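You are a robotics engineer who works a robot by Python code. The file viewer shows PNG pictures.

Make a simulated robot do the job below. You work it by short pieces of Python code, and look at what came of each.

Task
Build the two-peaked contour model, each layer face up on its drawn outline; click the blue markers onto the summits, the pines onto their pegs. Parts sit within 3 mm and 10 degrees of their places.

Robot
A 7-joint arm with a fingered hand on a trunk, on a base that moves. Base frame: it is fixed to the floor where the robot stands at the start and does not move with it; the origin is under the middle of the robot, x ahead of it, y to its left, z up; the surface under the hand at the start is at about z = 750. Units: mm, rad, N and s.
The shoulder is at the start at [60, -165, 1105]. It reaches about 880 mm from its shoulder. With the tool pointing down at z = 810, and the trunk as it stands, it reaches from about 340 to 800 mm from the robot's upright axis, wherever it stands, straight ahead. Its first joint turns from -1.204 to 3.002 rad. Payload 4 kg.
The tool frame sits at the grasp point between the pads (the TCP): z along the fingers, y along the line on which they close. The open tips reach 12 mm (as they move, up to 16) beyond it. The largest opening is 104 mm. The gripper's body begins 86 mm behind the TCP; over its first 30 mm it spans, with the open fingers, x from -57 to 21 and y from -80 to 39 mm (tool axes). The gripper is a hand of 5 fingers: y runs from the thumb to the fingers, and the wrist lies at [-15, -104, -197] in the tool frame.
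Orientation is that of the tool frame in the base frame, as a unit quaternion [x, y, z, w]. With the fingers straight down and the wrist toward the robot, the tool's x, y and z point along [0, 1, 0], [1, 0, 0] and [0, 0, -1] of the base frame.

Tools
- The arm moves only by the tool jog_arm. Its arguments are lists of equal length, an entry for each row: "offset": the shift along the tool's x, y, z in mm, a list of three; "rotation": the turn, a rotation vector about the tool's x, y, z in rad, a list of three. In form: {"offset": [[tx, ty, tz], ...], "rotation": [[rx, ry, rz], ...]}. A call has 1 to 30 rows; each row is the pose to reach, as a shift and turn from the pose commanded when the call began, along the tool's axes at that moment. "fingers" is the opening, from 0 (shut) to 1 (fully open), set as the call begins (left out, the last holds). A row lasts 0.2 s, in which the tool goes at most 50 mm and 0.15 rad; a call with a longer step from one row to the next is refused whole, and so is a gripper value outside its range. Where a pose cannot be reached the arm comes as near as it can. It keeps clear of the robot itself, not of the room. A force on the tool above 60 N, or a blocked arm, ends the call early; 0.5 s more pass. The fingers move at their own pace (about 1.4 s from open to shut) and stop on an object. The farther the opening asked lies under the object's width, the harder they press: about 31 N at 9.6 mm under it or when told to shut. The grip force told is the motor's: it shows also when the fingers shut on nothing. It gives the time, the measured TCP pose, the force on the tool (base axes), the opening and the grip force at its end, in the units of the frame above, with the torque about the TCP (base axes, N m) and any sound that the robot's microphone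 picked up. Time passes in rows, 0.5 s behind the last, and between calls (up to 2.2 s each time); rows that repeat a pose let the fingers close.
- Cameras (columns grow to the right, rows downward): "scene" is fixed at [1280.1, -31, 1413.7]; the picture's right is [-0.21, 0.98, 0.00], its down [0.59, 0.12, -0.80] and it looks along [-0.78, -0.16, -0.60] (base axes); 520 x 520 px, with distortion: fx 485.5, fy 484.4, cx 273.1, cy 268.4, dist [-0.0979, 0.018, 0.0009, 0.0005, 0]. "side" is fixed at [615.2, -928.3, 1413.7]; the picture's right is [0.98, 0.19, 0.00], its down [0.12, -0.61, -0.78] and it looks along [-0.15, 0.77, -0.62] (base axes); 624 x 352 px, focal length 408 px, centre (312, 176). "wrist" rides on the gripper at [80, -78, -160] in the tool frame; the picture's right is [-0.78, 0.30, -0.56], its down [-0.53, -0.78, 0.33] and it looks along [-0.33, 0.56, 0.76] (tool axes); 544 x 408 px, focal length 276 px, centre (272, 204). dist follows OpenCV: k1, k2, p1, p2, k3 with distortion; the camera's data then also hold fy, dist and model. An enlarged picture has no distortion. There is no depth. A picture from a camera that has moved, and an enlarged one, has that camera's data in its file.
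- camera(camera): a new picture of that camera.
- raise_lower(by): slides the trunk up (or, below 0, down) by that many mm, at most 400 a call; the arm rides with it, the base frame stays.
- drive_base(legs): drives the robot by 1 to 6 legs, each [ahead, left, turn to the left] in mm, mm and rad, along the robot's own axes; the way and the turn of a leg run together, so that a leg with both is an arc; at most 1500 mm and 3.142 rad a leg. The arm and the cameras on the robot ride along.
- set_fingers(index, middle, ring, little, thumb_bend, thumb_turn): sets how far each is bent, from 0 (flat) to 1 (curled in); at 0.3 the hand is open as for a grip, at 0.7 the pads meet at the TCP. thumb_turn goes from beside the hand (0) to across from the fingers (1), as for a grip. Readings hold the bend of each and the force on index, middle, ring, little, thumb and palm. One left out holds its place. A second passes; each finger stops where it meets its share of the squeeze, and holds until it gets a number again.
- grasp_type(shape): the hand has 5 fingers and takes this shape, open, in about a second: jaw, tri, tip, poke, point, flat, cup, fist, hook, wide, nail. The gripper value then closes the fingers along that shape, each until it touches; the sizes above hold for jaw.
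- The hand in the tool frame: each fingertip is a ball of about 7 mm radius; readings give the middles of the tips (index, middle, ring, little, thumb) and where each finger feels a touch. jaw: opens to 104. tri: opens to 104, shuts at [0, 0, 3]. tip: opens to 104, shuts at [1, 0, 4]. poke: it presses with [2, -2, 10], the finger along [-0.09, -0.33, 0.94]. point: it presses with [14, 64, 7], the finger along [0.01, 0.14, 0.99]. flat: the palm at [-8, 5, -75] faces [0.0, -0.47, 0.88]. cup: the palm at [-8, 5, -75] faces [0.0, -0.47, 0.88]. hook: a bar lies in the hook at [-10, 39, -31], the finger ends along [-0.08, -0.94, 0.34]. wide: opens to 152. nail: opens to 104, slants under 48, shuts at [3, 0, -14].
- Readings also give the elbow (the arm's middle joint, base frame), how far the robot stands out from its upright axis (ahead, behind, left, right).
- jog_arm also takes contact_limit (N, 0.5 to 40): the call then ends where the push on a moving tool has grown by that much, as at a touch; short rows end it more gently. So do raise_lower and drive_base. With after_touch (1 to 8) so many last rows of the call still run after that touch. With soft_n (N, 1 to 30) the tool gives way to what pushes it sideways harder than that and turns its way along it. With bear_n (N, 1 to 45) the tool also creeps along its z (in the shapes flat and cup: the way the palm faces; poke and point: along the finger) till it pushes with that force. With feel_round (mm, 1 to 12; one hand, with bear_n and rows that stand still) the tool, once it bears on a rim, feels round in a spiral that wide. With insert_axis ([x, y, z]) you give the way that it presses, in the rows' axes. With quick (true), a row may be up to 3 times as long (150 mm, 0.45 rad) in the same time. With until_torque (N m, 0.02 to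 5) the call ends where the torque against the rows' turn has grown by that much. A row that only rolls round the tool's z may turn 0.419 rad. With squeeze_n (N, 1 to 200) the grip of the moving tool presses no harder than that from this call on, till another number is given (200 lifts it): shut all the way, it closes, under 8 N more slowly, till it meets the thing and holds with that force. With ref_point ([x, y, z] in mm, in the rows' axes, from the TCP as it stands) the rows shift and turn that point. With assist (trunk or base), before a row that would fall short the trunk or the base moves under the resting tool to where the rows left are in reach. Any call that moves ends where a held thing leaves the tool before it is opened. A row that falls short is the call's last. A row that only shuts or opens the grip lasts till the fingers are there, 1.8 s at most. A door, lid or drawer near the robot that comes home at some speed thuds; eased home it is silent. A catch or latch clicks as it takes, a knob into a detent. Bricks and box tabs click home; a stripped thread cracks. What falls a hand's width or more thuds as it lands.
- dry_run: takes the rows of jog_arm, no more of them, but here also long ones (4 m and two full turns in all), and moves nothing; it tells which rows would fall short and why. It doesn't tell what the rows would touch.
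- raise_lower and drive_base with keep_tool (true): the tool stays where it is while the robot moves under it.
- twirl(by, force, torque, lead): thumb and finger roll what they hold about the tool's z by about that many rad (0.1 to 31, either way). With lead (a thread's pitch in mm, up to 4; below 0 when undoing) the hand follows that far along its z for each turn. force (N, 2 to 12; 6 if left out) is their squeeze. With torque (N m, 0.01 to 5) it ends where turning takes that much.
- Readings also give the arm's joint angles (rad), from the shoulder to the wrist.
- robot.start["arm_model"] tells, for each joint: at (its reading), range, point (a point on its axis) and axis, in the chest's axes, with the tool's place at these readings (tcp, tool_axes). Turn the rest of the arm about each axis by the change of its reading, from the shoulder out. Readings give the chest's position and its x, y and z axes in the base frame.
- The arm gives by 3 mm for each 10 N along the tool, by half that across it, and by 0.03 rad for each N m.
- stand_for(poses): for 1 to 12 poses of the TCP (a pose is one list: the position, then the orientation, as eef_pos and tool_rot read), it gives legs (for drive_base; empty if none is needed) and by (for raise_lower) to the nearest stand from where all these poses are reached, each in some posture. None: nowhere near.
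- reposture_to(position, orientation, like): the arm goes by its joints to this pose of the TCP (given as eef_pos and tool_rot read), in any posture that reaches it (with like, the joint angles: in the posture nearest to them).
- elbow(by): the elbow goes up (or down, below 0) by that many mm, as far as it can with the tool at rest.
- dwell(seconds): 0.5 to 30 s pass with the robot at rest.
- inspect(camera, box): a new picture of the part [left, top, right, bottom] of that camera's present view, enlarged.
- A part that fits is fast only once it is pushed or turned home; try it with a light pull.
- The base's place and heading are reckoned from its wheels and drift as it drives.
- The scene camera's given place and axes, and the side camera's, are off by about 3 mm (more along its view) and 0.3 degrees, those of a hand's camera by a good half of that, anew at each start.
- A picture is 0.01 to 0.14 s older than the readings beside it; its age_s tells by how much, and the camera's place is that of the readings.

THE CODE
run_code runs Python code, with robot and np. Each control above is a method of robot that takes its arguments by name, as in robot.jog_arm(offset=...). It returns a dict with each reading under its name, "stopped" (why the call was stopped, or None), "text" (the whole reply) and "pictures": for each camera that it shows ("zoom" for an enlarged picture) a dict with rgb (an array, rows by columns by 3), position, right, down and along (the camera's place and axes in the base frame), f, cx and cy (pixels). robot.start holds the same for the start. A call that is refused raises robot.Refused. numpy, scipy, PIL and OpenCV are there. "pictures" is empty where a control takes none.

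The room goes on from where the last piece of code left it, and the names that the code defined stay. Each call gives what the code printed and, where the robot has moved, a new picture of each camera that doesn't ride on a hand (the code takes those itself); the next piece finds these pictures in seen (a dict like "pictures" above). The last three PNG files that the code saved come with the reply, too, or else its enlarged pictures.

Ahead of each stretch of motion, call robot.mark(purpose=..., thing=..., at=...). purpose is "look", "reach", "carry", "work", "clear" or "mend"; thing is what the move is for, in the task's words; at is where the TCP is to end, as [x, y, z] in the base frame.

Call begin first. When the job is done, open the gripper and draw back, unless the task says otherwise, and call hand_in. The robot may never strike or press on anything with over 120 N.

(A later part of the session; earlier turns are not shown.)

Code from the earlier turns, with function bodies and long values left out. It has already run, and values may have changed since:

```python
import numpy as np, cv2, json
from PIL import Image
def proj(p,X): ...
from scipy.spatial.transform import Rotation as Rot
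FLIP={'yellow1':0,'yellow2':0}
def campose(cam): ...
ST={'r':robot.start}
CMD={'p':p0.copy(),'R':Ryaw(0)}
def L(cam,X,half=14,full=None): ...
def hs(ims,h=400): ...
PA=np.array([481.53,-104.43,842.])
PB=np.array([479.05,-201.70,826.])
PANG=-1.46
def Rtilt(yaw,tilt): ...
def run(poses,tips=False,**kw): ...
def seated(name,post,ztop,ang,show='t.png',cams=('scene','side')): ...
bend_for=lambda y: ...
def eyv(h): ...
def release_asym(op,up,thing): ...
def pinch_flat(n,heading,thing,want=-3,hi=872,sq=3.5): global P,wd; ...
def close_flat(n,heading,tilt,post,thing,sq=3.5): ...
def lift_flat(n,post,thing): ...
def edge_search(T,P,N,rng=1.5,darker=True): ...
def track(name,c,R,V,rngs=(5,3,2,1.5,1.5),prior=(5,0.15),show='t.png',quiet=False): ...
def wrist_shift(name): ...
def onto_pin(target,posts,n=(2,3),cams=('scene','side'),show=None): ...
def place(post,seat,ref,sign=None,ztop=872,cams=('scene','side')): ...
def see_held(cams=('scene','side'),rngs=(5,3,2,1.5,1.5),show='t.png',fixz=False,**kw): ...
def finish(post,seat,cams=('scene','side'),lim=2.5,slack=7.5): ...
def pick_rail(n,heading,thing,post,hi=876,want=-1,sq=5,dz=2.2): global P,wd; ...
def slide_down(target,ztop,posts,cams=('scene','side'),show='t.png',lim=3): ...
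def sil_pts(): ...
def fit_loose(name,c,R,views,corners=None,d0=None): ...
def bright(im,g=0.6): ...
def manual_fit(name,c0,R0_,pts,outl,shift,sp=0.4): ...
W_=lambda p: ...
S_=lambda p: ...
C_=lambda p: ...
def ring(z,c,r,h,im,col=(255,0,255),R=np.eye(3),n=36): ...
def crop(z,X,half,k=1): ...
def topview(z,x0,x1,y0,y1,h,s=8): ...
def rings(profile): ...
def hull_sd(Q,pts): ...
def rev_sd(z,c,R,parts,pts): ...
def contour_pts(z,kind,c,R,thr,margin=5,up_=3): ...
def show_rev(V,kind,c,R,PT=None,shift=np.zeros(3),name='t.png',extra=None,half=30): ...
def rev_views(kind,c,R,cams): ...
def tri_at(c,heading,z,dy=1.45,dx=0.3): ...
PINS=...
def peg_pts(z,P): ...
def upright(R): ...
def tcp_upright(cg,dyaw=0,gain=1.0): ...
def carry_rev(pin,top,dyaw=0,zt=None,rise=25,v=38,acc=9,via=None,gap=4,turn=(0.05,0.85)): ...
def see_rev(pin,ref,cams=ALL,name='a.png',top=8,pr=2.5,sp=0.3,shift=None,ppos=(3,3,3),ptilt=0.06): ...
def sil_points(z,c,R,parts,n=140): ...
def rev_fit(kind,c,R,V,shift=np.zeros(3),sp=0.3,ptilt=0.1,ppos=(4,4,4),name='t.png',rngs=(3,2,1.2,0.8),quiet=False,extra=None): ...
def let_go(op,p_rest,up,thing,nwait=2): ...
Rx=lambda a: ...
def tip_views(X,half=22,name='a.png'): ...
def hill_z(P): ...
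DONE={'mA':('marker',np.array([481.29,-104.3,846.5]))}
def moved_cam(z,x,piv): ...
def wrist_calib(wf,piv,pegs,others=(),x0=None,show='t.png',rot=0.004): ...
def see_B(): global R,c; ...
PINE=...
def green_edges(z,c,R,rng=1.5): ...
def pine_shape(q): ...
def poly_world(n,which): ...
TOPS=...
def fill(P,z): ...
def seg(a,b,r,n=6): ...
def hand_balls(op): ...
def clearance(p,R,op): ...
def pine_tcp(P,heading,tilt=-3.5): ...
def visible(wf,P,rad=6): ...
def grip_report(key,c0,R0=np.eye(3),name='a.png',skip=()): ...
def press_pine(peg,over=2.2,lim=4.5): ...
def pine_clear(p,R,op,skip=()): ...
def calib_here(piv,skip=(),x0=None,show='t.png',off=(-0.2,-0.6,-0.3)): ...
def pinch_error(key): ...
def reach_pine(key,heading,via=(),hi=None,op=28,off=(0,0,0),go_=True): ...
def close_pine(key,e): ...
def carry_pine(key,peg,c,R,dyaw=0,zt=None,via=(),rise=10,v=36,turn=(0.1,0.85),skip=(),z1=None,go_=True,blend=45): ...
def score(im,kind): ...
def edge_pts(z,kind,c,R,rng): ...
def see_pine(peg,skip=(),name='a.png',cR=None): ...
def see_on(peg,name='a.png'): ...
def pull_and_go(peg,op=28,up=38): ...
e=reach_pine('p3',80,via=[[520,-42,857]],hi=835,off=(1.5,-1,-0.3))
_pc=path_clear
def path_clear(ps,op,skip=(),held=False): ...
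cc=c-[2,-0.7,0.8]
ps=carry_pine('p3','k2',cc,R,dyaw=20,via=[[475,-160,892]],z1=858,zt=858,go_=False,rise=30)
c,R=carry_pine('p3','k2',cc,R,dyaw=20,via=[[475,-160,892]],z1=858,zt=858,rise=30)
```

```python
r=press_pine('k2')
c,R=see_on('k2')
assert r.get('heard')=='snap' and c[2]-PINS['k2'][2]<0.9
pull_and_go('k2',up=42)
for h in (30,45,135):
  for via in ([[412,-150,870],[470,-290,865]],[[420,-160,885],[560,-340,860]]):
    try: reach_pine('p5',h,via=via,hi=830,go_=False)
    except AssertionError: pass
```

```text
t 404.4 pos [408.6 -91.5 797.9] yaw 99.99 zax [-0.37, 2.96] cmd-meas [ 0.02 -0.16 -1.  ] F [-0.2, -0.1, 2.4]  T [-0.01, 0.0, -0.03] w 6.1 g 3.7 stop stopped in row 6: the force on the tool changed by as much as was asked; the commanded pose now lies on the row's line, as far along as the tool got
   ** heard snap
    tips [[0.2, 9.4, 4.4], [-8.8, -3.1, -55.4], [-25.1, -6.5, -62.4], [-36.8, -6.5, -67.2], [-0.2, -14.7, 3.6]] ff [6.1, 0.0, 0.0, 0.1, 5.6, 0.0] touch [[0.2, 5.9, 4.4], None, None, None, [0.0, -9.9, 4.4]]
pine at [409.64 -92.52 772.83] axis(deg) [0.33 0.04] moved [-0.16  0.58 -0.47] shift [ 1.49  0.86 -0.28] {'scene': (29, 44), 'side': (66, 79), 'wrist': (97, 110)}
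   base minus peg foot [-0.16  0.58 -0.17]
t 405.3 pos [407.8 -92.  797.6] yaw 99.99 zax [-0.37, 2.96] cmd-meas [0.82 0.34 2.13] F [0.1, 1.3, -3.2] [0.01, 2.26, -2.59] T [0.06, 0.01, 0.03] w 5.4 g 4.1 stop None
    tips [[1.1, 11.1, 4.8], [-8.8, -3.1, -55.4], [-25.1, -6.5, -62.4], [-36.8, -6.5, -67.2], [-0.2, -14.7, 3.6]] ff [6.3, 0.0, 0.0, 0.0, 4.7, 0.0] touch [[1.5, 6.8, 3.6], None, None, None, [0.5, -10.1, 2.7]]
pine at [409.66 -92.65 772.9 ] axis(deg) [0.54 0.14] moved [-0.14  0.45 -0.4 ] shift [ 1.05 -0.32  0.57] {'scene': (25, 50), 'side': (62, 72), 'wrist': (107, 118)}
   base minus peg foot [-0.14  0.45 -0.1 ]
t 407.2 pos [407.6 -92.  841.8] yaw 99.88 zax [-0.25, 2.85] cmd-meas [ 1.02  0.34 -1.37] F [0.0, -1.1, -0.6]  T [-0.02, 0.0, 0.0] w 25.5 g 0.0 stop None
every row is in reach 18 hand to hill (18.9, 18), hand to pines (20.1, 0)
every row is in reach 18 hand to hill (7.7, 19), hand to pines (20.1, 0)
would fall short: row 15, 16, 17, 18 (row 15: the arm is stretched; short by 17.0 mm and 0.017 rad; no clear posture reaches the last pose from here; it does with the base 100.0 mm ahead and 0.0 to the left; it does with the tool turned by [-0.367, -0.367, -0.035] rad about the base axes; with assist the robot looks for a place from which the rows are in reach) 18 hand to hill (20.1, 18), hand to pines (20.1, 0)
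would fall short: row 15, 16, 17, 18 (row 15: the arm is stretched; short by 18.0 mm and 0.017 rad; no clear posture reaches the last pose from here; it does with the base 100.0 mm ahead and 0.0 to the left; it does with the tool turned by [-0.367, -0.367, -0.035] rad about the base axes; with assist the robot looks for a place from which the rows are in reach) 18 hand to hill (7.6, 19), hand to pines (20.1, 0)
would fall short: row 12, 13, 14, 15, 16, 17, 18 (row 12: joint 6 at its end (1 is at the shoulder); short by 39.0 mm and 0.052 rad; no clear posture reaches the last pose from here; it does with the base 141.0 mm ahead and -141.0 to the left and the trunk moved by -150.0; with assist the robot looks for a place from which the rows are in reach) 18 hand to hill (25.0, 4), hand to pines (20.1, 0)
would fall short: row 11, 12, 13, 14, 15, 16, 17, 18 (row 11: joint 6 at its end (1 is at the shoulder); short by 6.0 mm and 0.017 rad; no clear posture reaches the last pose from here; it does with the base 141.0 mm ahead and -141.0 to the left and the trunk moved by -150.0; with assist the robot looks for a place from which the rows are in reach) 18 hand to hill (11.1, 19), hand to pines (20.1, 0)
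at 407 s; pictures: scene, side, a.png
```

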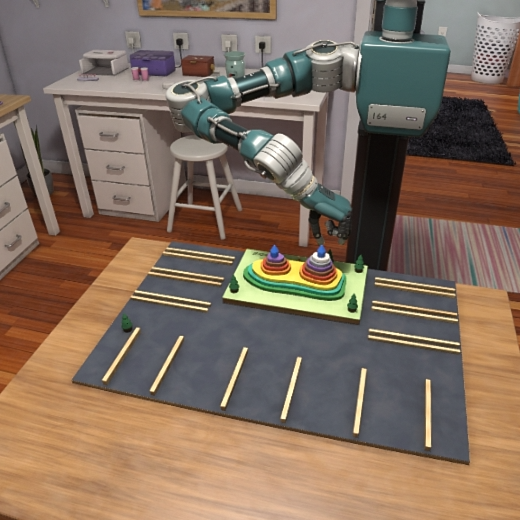

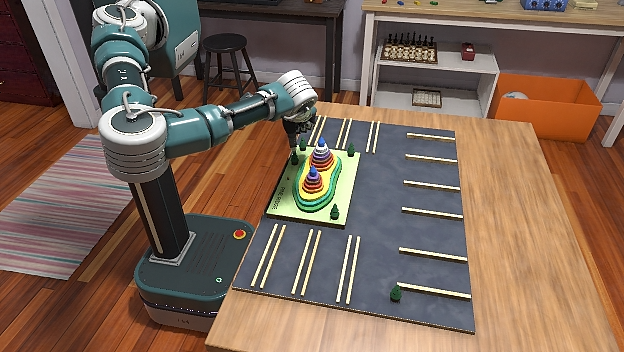

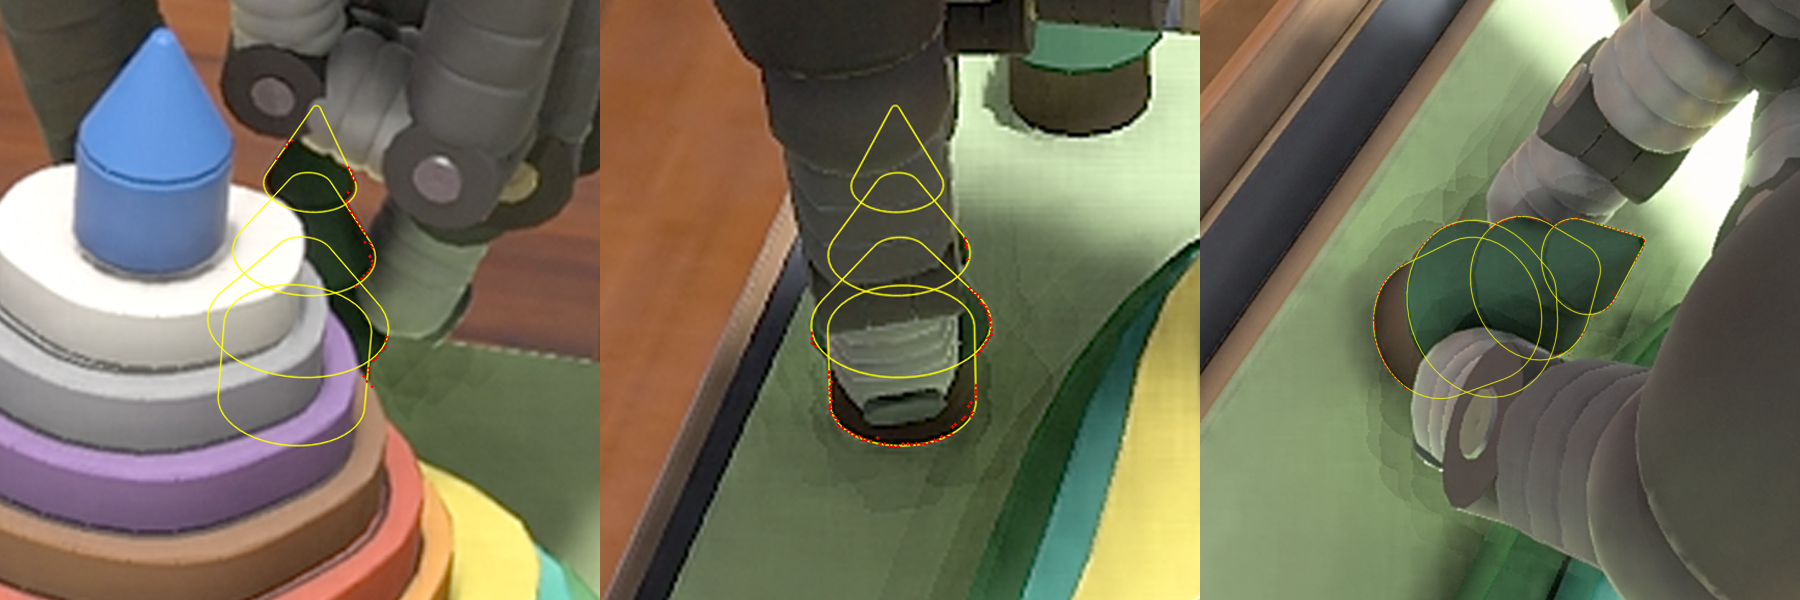

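```python
e=reach_pine('p5',10,via=[[410,-160,868],[455,-290,865]],hi=830,off=(1.0,-1.2,-0.3))
```

```text
every row is in reach 19 hand to hill (24.8, 4), hand to pines (19.9, 4)
t 412.2 pos [ 681.4 -451.6  782.4] yaw 9.90 zax [3.6, 0.72] cmd-meas [-0.29  1.57 -1.53] F [0.3, -0.5, -0.6]  T [0.02, -0.03, 0.02] w 25.4 g 0.1 stop None
    tips [[-0.6, 21.2, 4.3], [-7.8, -3.6, -47.1], [-25.4, -6.6, -55.5], [-35.8, -9.2, -62.3], [0.4, -22.1, 3.1]] ff [0.0, 0.0, 0.1, 0.0, 0.1, 0.0] touch None
no landmarks; guess [-0.49  0.97 -1.83]
pine at [ 682.57 -450.75  756.99] axis(deg) [0.03 0.02] moved [-0.13 -0.03 -0.11] shift [ 1.67 -1.72 -0.28] {'scene': (90, 111), 'side': (73, 80), 'wrist': (147, 166)}
true minus cmd [ 1.96 -3.29  1.25] pinch needs [-0.98  2.08 -1.56]
at 412 s; pictures: scene, side, a.png
```

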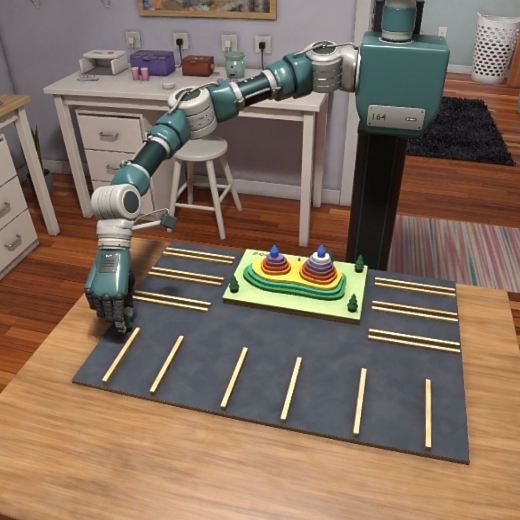

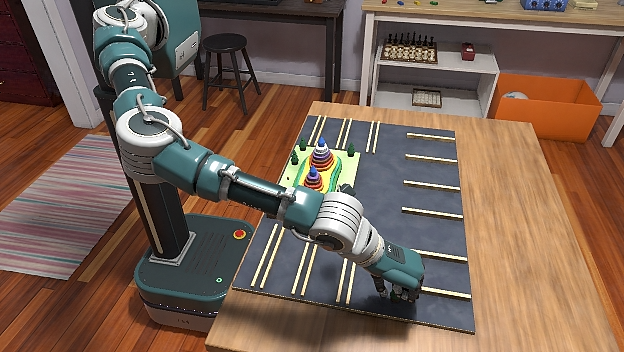

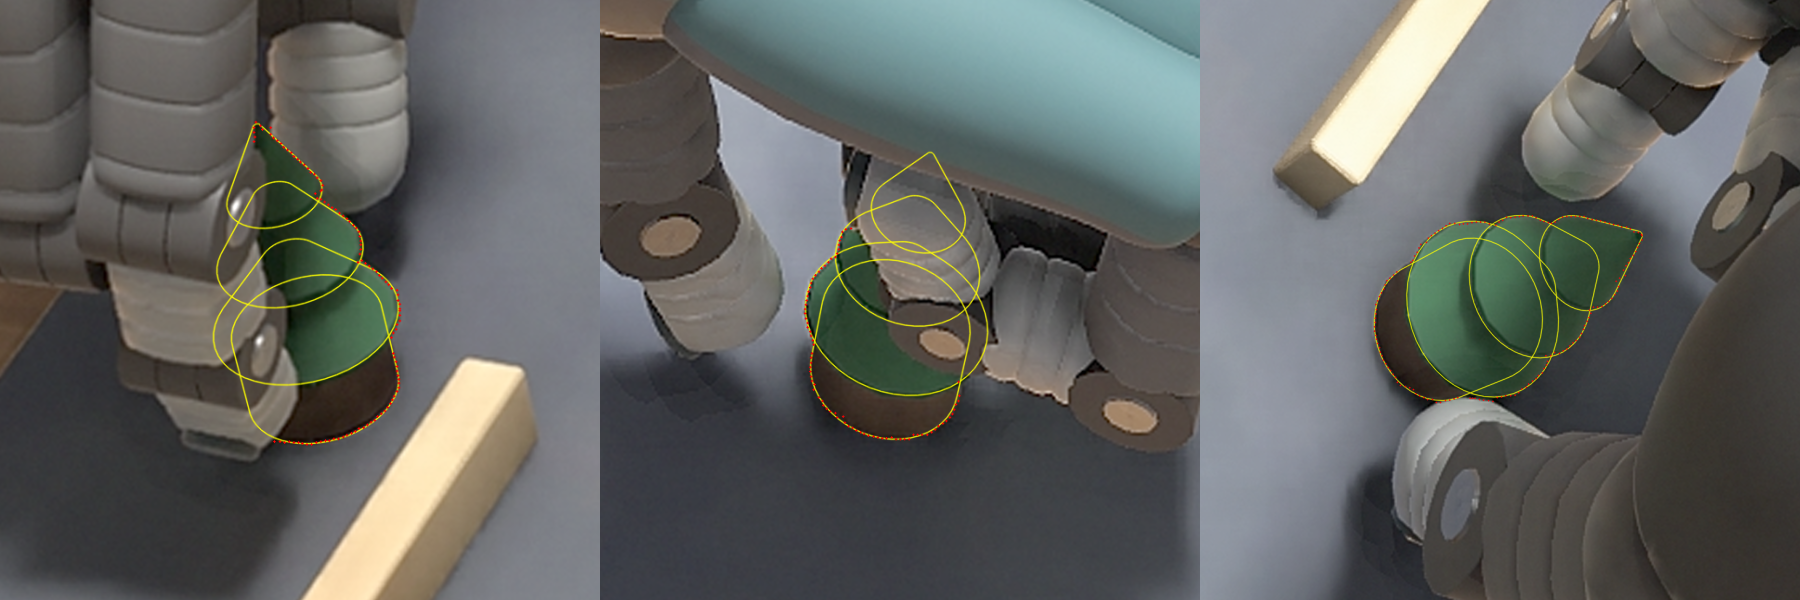

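```python
T2=np.array([[0.2,21.2,4.3],[0.2,-22.1,3.1]])
ims=[]
for cam in('scene','side'):
    z=L(cam,PINE['p5']+[0,0,19],30); im=cv2.resize(bright(z['rgb'],0.65),None,fx=3,fy=3,interpolation=cv2.INTER_CUBIC)
    for off_,col in(([1.96,-3.29,1.25],(255,0,255)),([1.0,-1.2,-0.3],(0,255,255))):
        for X in CMD['p']+off_+T2@CMD['R'].T:
            u,v=proj(z,X)*3; cv2.circle(im,(int(u*16),int(v*16)),int(7.3*z['f']*3/np.linalg.norm(X-z['position'])*16),col,1,cv2.LINE_AA,4)
    u,v=proj(z,PINE['p5']+[0,0,19])*3; hh=int(34*3*z['f']/np.linalg.norm(X-z['position']))
    ims.append(im[max(0,int(v)-hh):int(v)+hh,max(0,int(u)-hh):int(u)+hh])
Image.fromarray(hs(ims,800)).save('a.png')
```

```text
at 412 s; pictures: a.png
```

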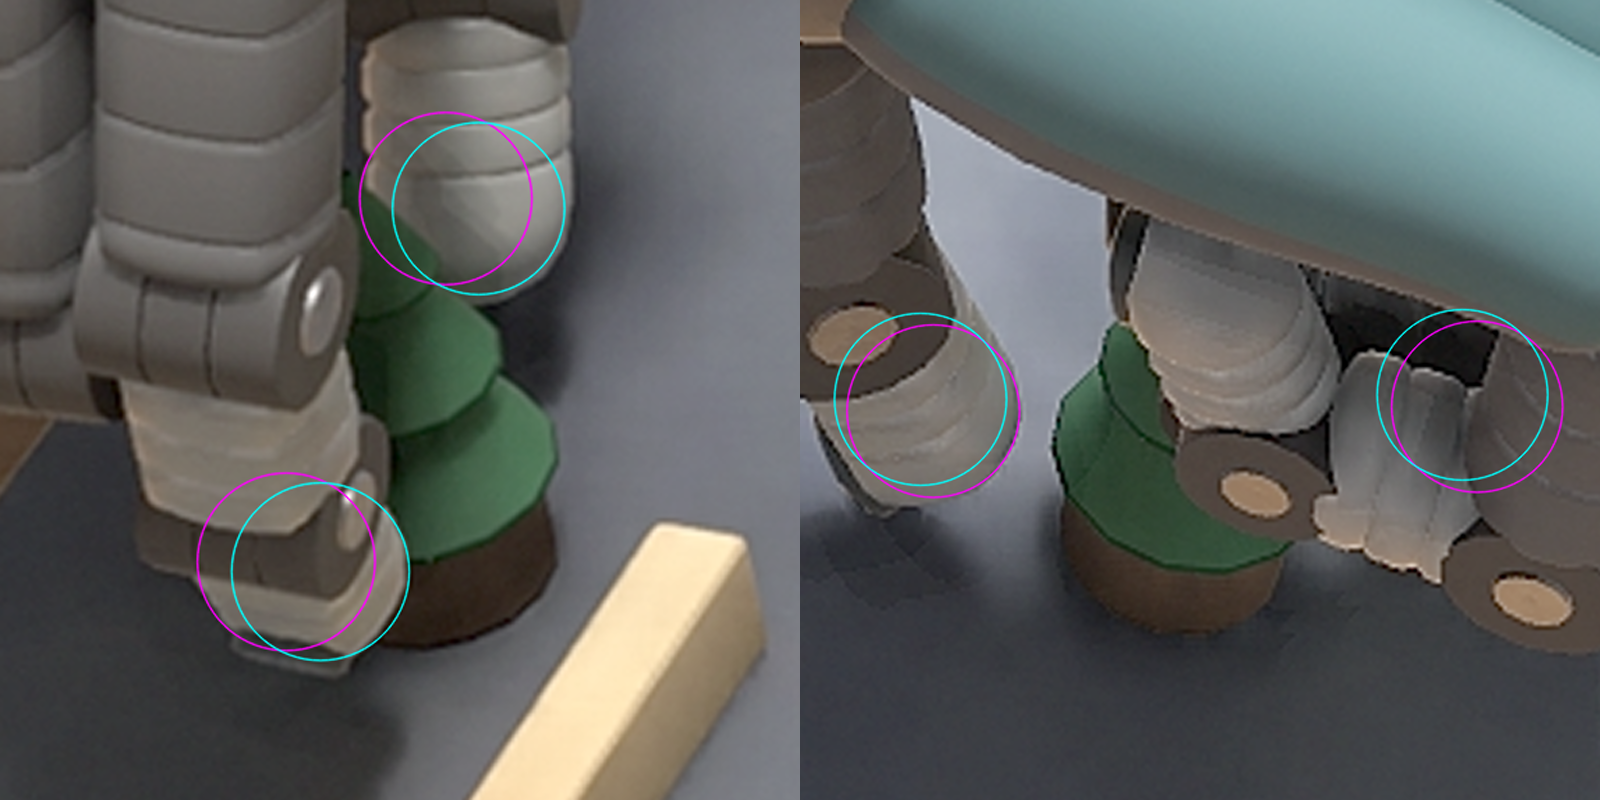

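```python
c,R,ok=close_pine('p5',e*0.45)
for via in ([[470,-330,850],[405,-255,835]],[[430,-300,845]]):
    carry_pine('p5','k1',c-[1.5,-2,0.3],R,dyaw=78,via=via,z1=830,zt=828,go_=False,rise=25,turn=(0.15,0.85))
```

```text
t 413.7 pos [ 680.7 -450.4  781.8] yaw 9.90 zax [3.6, 0.72] cmd-meas [-0.03  1.31 -1.63] F [-0.2, 0.5, 0.9] [0.44, -0.12, 0.29] T [0.02, 0.0, 0.03] w 10.3 g 4.2 stop None
    tips [[1.6, 11.1, 3.8], [-8.1, -4.8, -52.5], [-25.1, -6.8, -61.1], [-36.3, -8.4, -65.5], [0.6, -14.8, 3.0]] ff [4.7, 0.0, 0.0, 0.0, 4.7, 0.1] touch [[1.0, 7.0, 4.1], None, None, None, [0.1, -9.8, 2.8]]
no landmarks; guess [-0.23  0.71 -1.93]
pine at [ 681.63 -449.98  757.91] axis(deg) [-1.34 -0.65] moved [-1.07  0.74  0.81] shift [-0.2  -0.92 -2.12] {'scene': (80, 101), 'side': (44, 64), 'wrist': (114, 129)}
true minus cmd [-0.2 -0.6 -0.3]
tips in pine [[ 10.15   4.03  18.61]
 [-15.21  -1.42  18.4 ]]
touch in pine [[6.2, 2.7, 18.1], [-10.2, -1.0, 18.8]]
grip ok True
every row is in reach 19 hand to hill (16.9, 56), hand to pines (33.0, 56), held pine to others 8.8
every row is in reach 19 hand to hill (16.9, 56), hand to pines (33.0, 56), held pine to others 8.8
at 414 s; pictures: scene, side, a.png
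```

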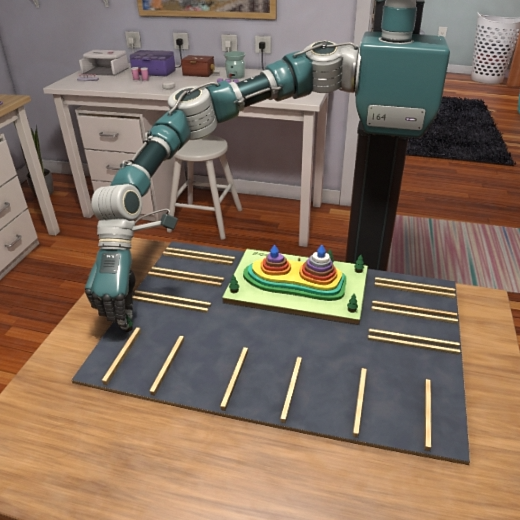

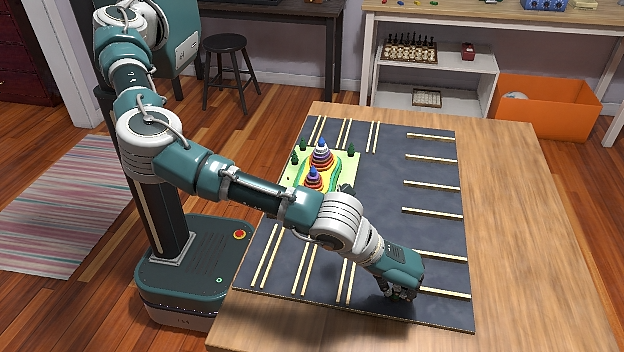

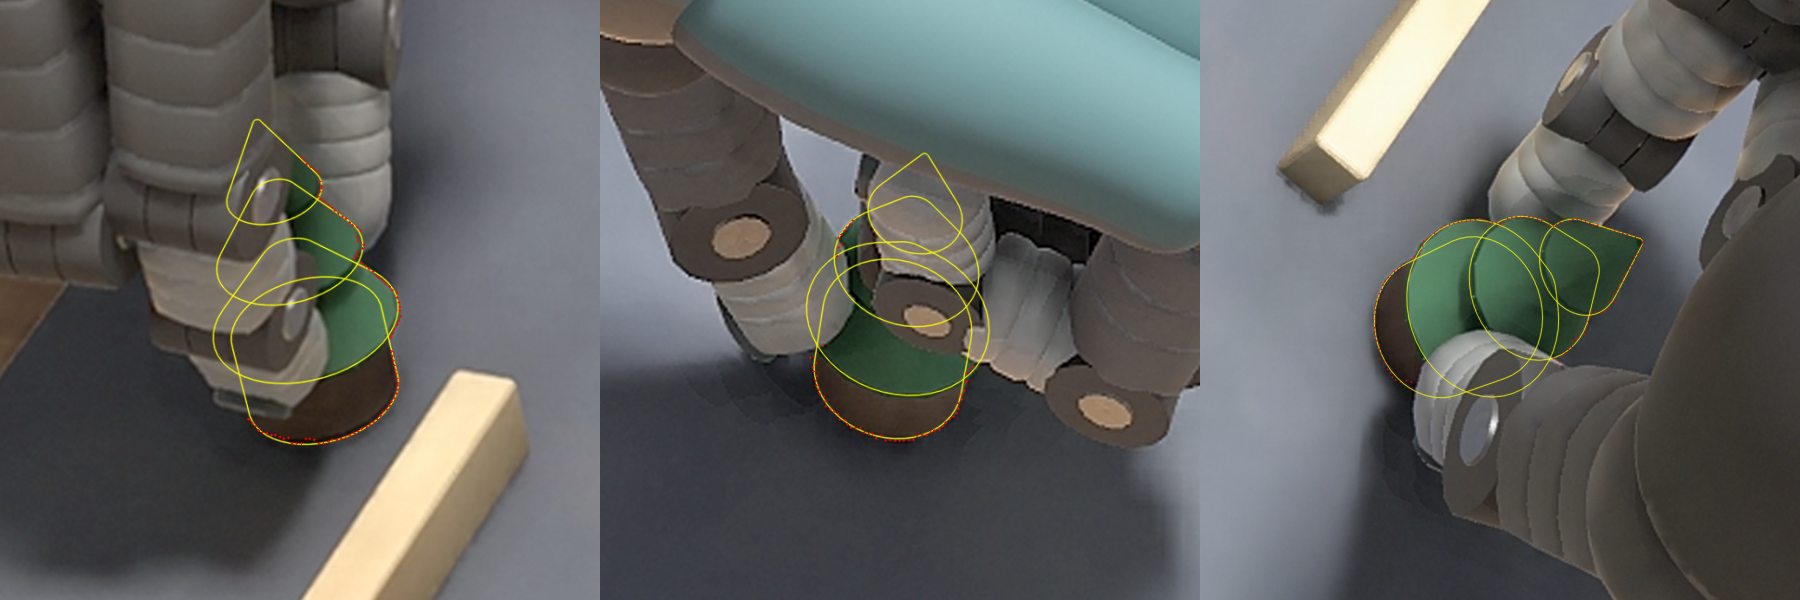

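```python
Rh=Rot.from_rotvec(Rot.from_matrix(R).as_rotvec()*0.4).as_matrix()
cc=CMD['p']+CMD['R']@np.array([-0.6,-2.3,23.3])
c,R=carry_pine('p5','k1',cc,Rh,dyaw=78,via=[[432,-298,845]],z1=830,zt=828,rise=25,turn=(0.15,0.85))
```

```text
every row is in reach 19 hand to hill (17.3, 42), hand to pines (33.3, 56), held pine to others 8.8
t 418.6 pos [ 407.8 -159.3  811.1] yaw 88.06 zax [0.28, 2.97] cmd-meas [-0.47  0.61 -3.21] F [0.1, -0.1, -0.1]  T [0.0, 0.01, 0.03] w 10.9 g 4.6 stop None
    tips [[1.6, 11.1, 3.8], [-8.3, -3.7, -54.7], [-25.6, -5.4, -63.1], [-37.2, -7.1, -68.1], [1.2, -14.9, 2.4]] ff [4.8, 0.1, 0.0, 0.0, 4.8, 0.0] touch [[1.9, 6.2, 4.3], None, None, None, [1.3, -9.8, 2.5]]
wrist shift [ 1.31  1.08 -0.49] turn deg [ 0.   -0.   -0.01] {'onk3': (166, 197)}
pine at [ 405.73 -161.68  788.24] axis(deg) [1.69 0.01] moved [-2.23 -1.85  3.74] shift [ 1.31  1.08 -0.49] {'wrist': (64, 95)}
pine at [ 407.37 -159.63  785.24] axis(deg) [ 0.43 -0.37] moved [ 1.63  2.05 -3.  ] shift [ 1.55  1.46 -0.46] {'scene': (43, 62), 'side': (79, 103), 'wrist': (84, 94)}
   base minus peg foot [-0.59  0.19 12.24] true minus cmd [2.02 0.86 2.75] in tool [-0.   -2.09 22.57]
at 419 s; pictures: scene, side, t.png, a.png
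```

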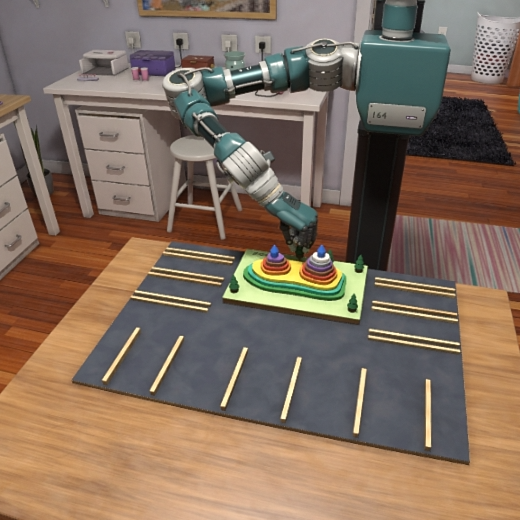

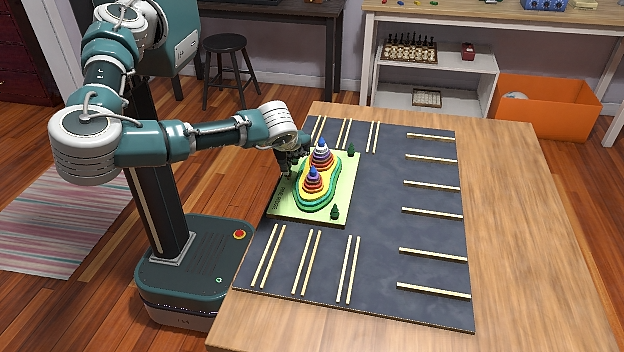

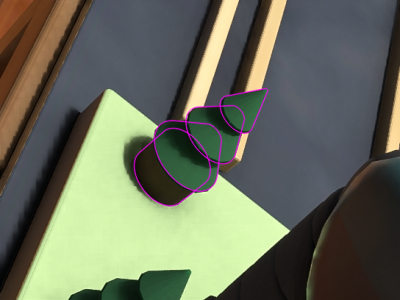

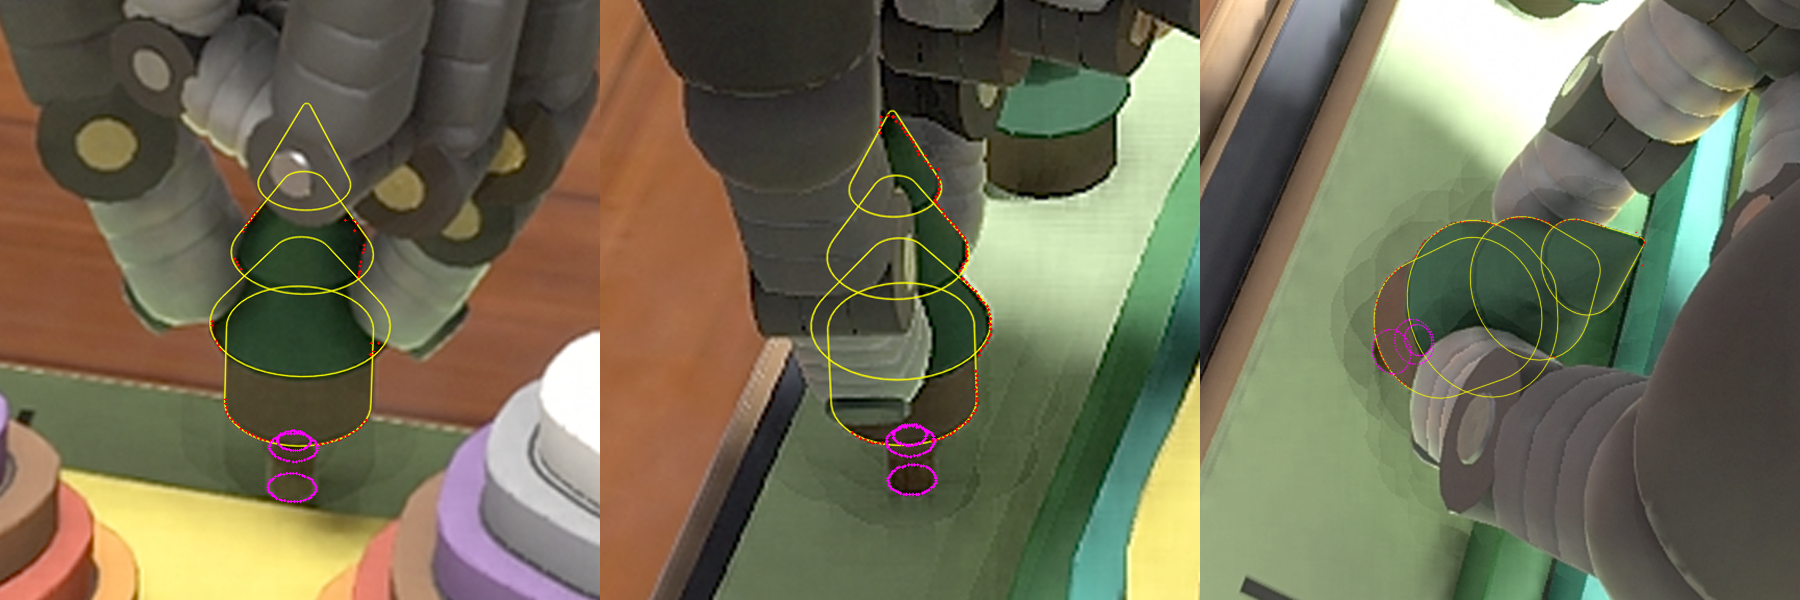

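```python
r=press_pine('k1')
c,R=see_on('k1')
assert r.get('heard')=='snap' and c[2]-PINS['k1'][2]<0.9
pull_and_go('k1',op=30,up=160)
```

```text
t 420.6 pos [ 407.4 -159.4  797.7] yaw 88.06 zax [0.39, 2.97] cmd-meas [ 0.52  0.51 -1.  ] F [-0.8, -0.2, 3.2]  T [0.02, -0.02, -0.01] w 11.1 g 4.0 stop stopped in row 6: the force on the tool changed by as much as was asked; the commanded pose now lies on the row's line, as far along as the tool got
   ** heard snap
    tips [[0.8, 13.1, 3.7], [-8.3, -3.7, -54.7], [-25.6, -5.4, -63.1], [-37.2, -7.1, -68.1], [0.3, -13.6, 3.3]] ff [5.7, 0.0, 0.0, 0.0, 5.3, 0.0] touch [[1.2, 6.6, 5.2], None, None, None, [1.2, -8.6, 3.6]]
pine at [ 408.02 -159.86  772.94] axis(deg) [ 0.01 -0.05] moved [ 0.06 -0.04 -0.36] shift [ 1.39  0.06 -0.52] {'scene': (31, 53), 'side': (88, 108), 'wrist': (79, 85)}
   base minus peg foot [ 0.06 -0.04 -0.06]
t 421.5 pos [ 407.6 -158.6  798.4] yaw 88.06 zax [0.28, 2.97] cmd-meas [ 0.32 -0.29  1.58] F [1.4, 0.8, -4.0] [0.5, 0.77, -4.06] T [0.03, 0.02, 0.01] w 11.6 g 3.8 stop None
    tips [[0.8, 13.1, 3.7], [-8.3, -3.7, -54.7], [-25.6, -5.4, -63.1], [-37.2, -7.1, -68.1], [0.3, -13.6, 3.3]] ff [4.5, 0.1, 0.0, 0.0, 4.0, 0.0] touch [[1.2, 6.9, 2.5], None, None, None, [0.5, -8.8, 2.4]]
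pine at [ 407.89 -159.85  772.92] axis(deg) [0.24 0.05] moved [-0.07 -0.03 -0.38] shift [ 1.91 -0.04  0.16] {'scene': (36, 56), 'side': (94, 109), 'wrist': (83, 90)}
   base minus peg foot [-0.07 -0.03 -0.08]
t 424.2 pos [ 406.5 -159.5  957.9] yaw 88.06 zax [0.39, 2.97] cmd-meas [1.42 0.61 0.78] F [-0.4, -0.5, -0.3]  T [0.0, -0.03, 0.04] w 30.9 g 0.2 stop None
at 424 s; pictures: scene, side, a.png
```

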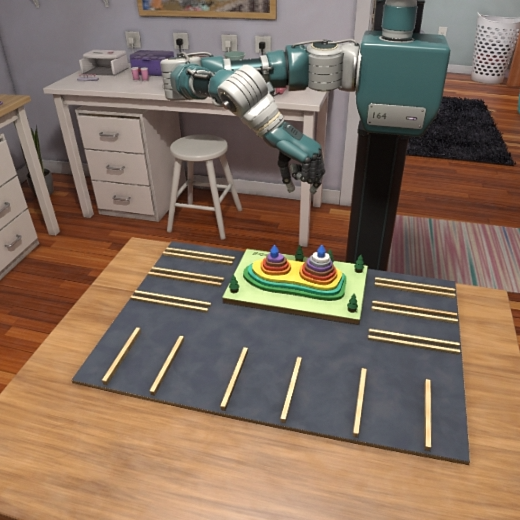

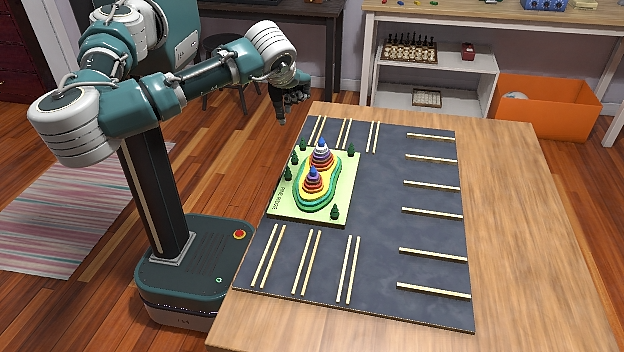

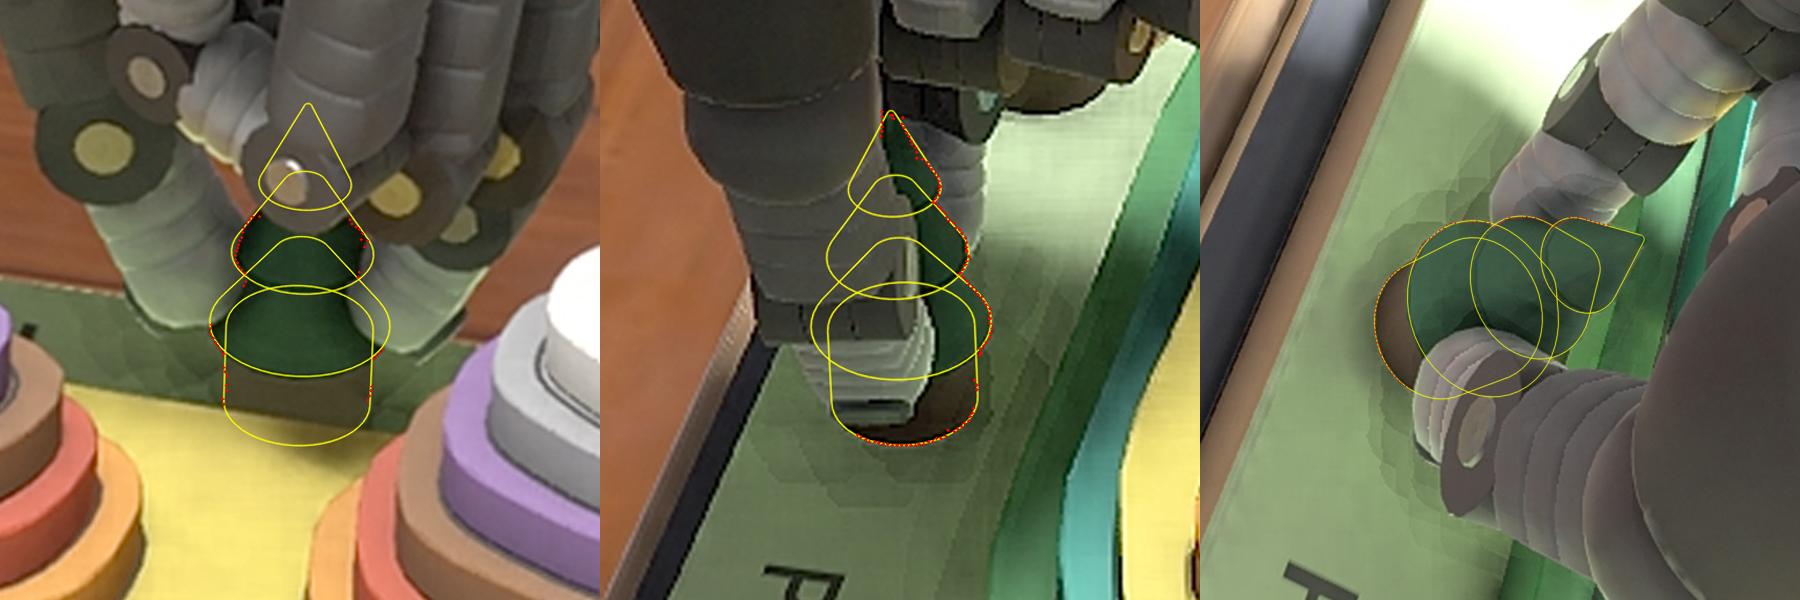

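```python
for k in('k1','k2','k3','k4','k5'):
    P=PINS[k]; cams=('side',) if k=='k2' else ('scene','side')
    c,R=rev_fit('pine',P,np.eye(3),rev_views('pine',P,np.eye(3),cams),name=None,rngs=(2,1.2,0.8),ppos=(1,1,1),quiet=True); print('pine',k,c-P,np.degrees(R[:2,2]))
for k in('A','B'):
    P=PINS[k]+[0,0,1.3]
    c,R=rev_fit('marker',P,np.eye(3),rev_views('marker',P,np.eye(3),('scene','side')),name=None,rngs=(2,1.2,0.8),quiet=True); print('marker',k,c-P,np.degrees(R[:2,2]))
for n,post in(('oL',PA),('rL',PA),('bL',PA),('pL',PA),('gray',PA),('white',PA),('oS',PB),('rS',PB),('bS',PB),('pS',PB)):
    try: seated(n,post,TOPS[n],PANG+180*FLIP[n],show=None)
    except Exception as ex_: print(n,'fit failed',ex_)
X=np.array([480,-150,800.])
Image.fromarray(cv2.resize(L('scene',X,165)['rgb'][110:420],None,fx=3,fy=3,interpolation=cv2.INTER_CUBIC)).save('a.png')
Image.fromarray(cv2.resize(L('side',X,115)['rgb'][:,130:500],None,fx=3,fy=3,interpolation=cv2.INTER_CUBIC)).save('b.png')
Image.fromarray(cv2.resize(campose('wrist')['rgb'],None,fx=2.4,fy=2.4,interpolation=cv2.INTER_CUBIC)).save('t.png')
```

```text
pine k1 [ 0.02 -0.09  0.11] [0.02 0.04]
pine k2 [0.05 0.05 0.17] [-0.33  0.55]
pine k3 [-0.08 -0.05 -0.  ] [-0.01 -0.13]
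pine k4 [ 0.05 -0.07  0.12] [-0.21 -0.07]
pine k5 [ 0.   -0.12  0.1 ] [-0.08  0.1 ]
marker A [0.06 0.05 0.52] [-0.27  0.03]
marker B [-0.05 -0.02  0.34] [0.2  0.03]
oL at [ 481.63 -104.12  805.37] yaw 178.83 normal(deg) [0.36 0.  ] moved [0.1  0.31 0.37] {'scene': (60, 69, 0.09), 'side': (69, 80, 0.11)}
rL at [ 481.99 -105.01  813.95] yaw 177.55 normal(deg) [ 0.73 -0.38] moved [ 0.46 -0.58  0.95] {'scene': (51, 54, 0.1), 'side': (48, 62, 0.12)}
bL at [ 481.84 -104.94  821.75] yaw -3.13 normal(deg) [ 0.28 -0.65] moved [ 0.31 -0.51  0.75] {'scene': (34, 37, 0.11), 'side': (27, 32, 0.11)}
pL at [ 481.5  -105.22  829.64] yaw -1.91 normal(deg) [0.55 0.55] moved [-0.03 -0.79  0.64] {'scene': (65, 89, 0.08), 'side': (67, 99, 0.13)}
gray at [ 481.51 -104.7   837.59] yaw 175.03 normal(deg) [ 1.46 -1.58] moved [-0.02 -0.27  0.59] {'scene': (46, 67, 0.15), 'side': (45, 66, 0.12)}
white at [ 481.03 -104.05  844.91] yaw -2.34 normal(deg) [ 1.04 -0.33] moved [-0.5   0.38 -0.09] {'scene': (95, 116, 0.08), 'side': (89, 104, 0.11)}
oS at [ 479.07 -201.66  805.5 ] yaw 177.70 normal(deg) [ 0.57 -0.74] moved [0.02 0.04 0.5 ] {'scene': (62, 76, 0.08), 'side': (66, 72, 0.14)}
rS at [ 479.52 -202.21  813.26] yaw -1.24 normal(deg) [ 0.13 -0.41] moved [ 0.47 -0.51  0.26] {'scene': (39, 46, 0.1), 'side': (51, 57, 0.07)}
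bS at [ 478.89 -202.13  821.37] yaw 2.11 normal(deg) [1.14 1.93] moved [-0.16 -0.43  0.37] {'scene': (54, 58, 0.09), 'side': (55, 57, 0.13)}
pS at [ 479.4  -201.89  828.95] yaw -0.70 normal(deg) [0.53 0.17] moved [ 0.35 -0.19 -0.05] {'scene': (91, 113, 0.12), 'side': (91, 111, 0.14)}
at 424 s; pictures: a.png, b.png, t.png
```

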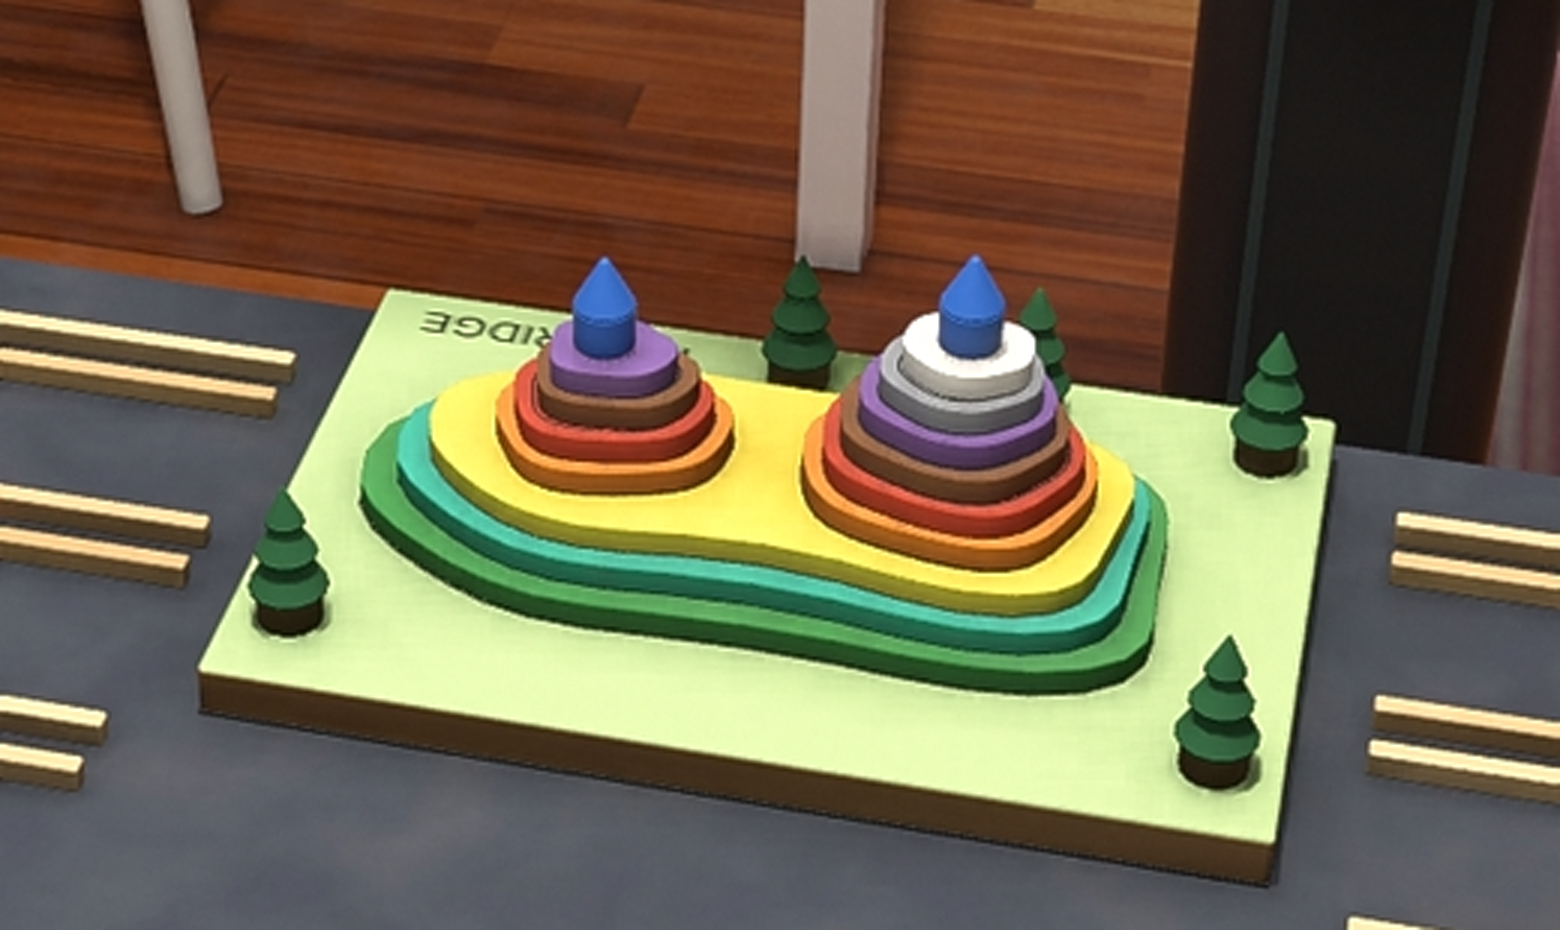

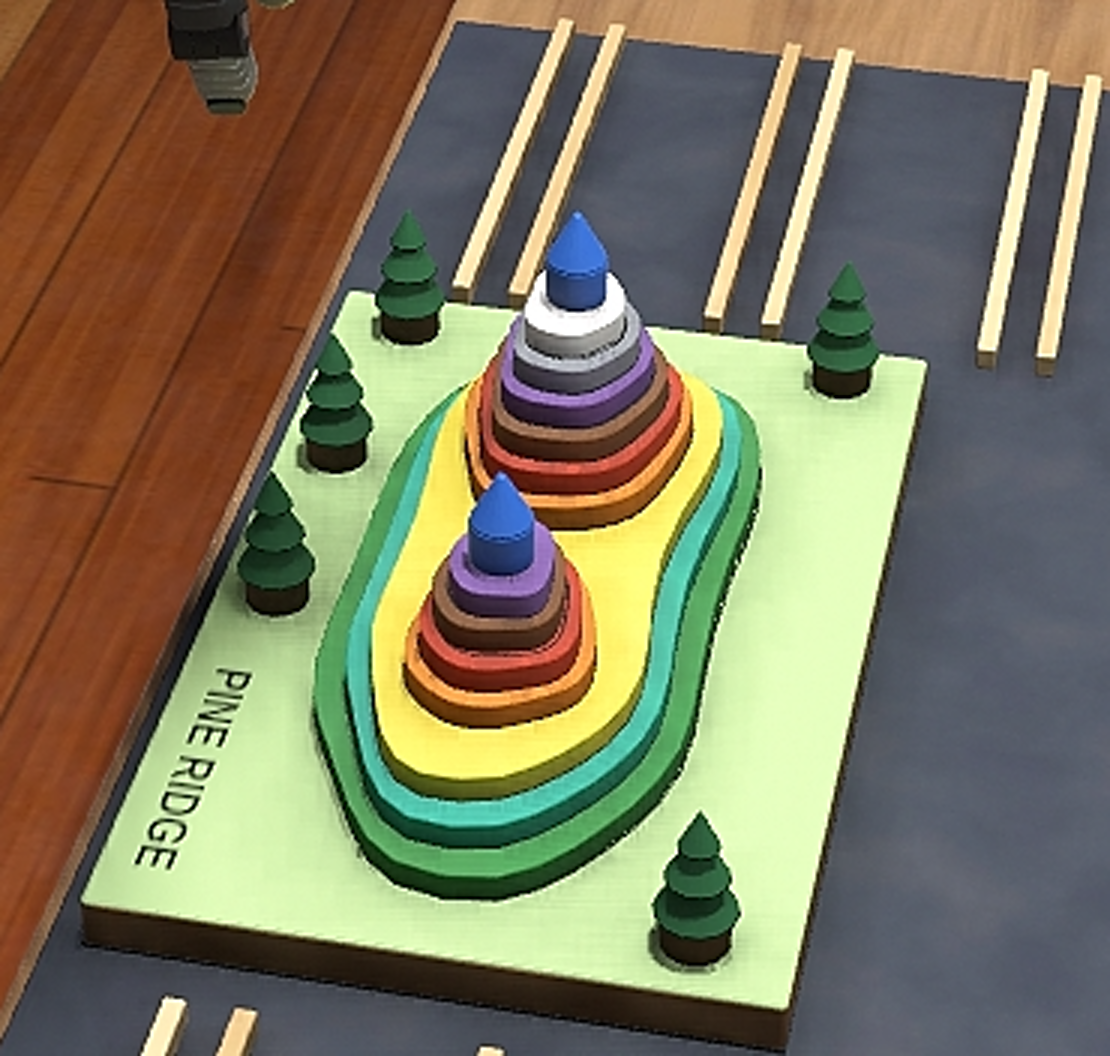

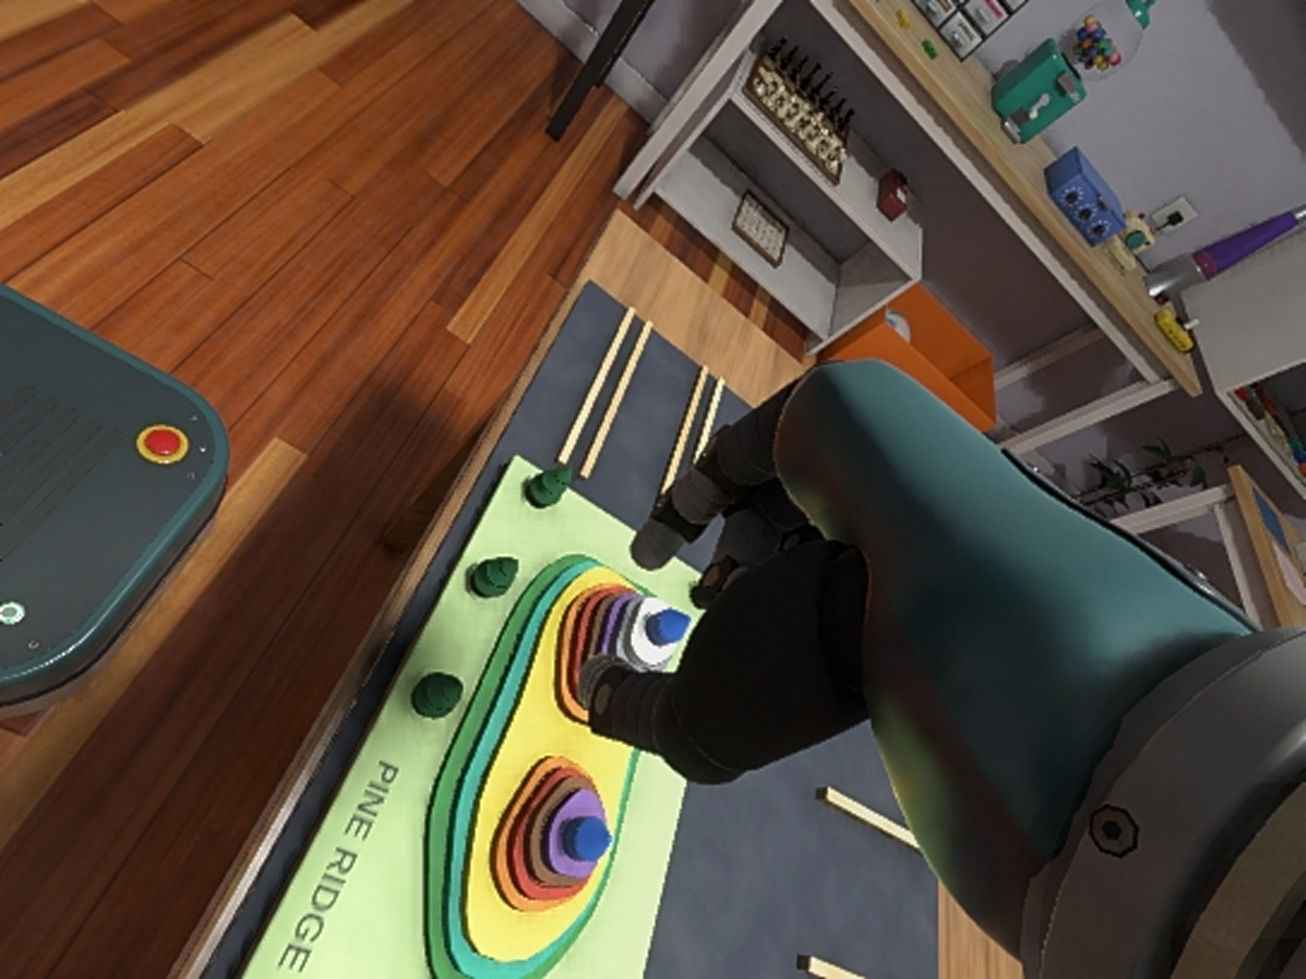

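Request:
hand_in()

```text
Handed in.
```

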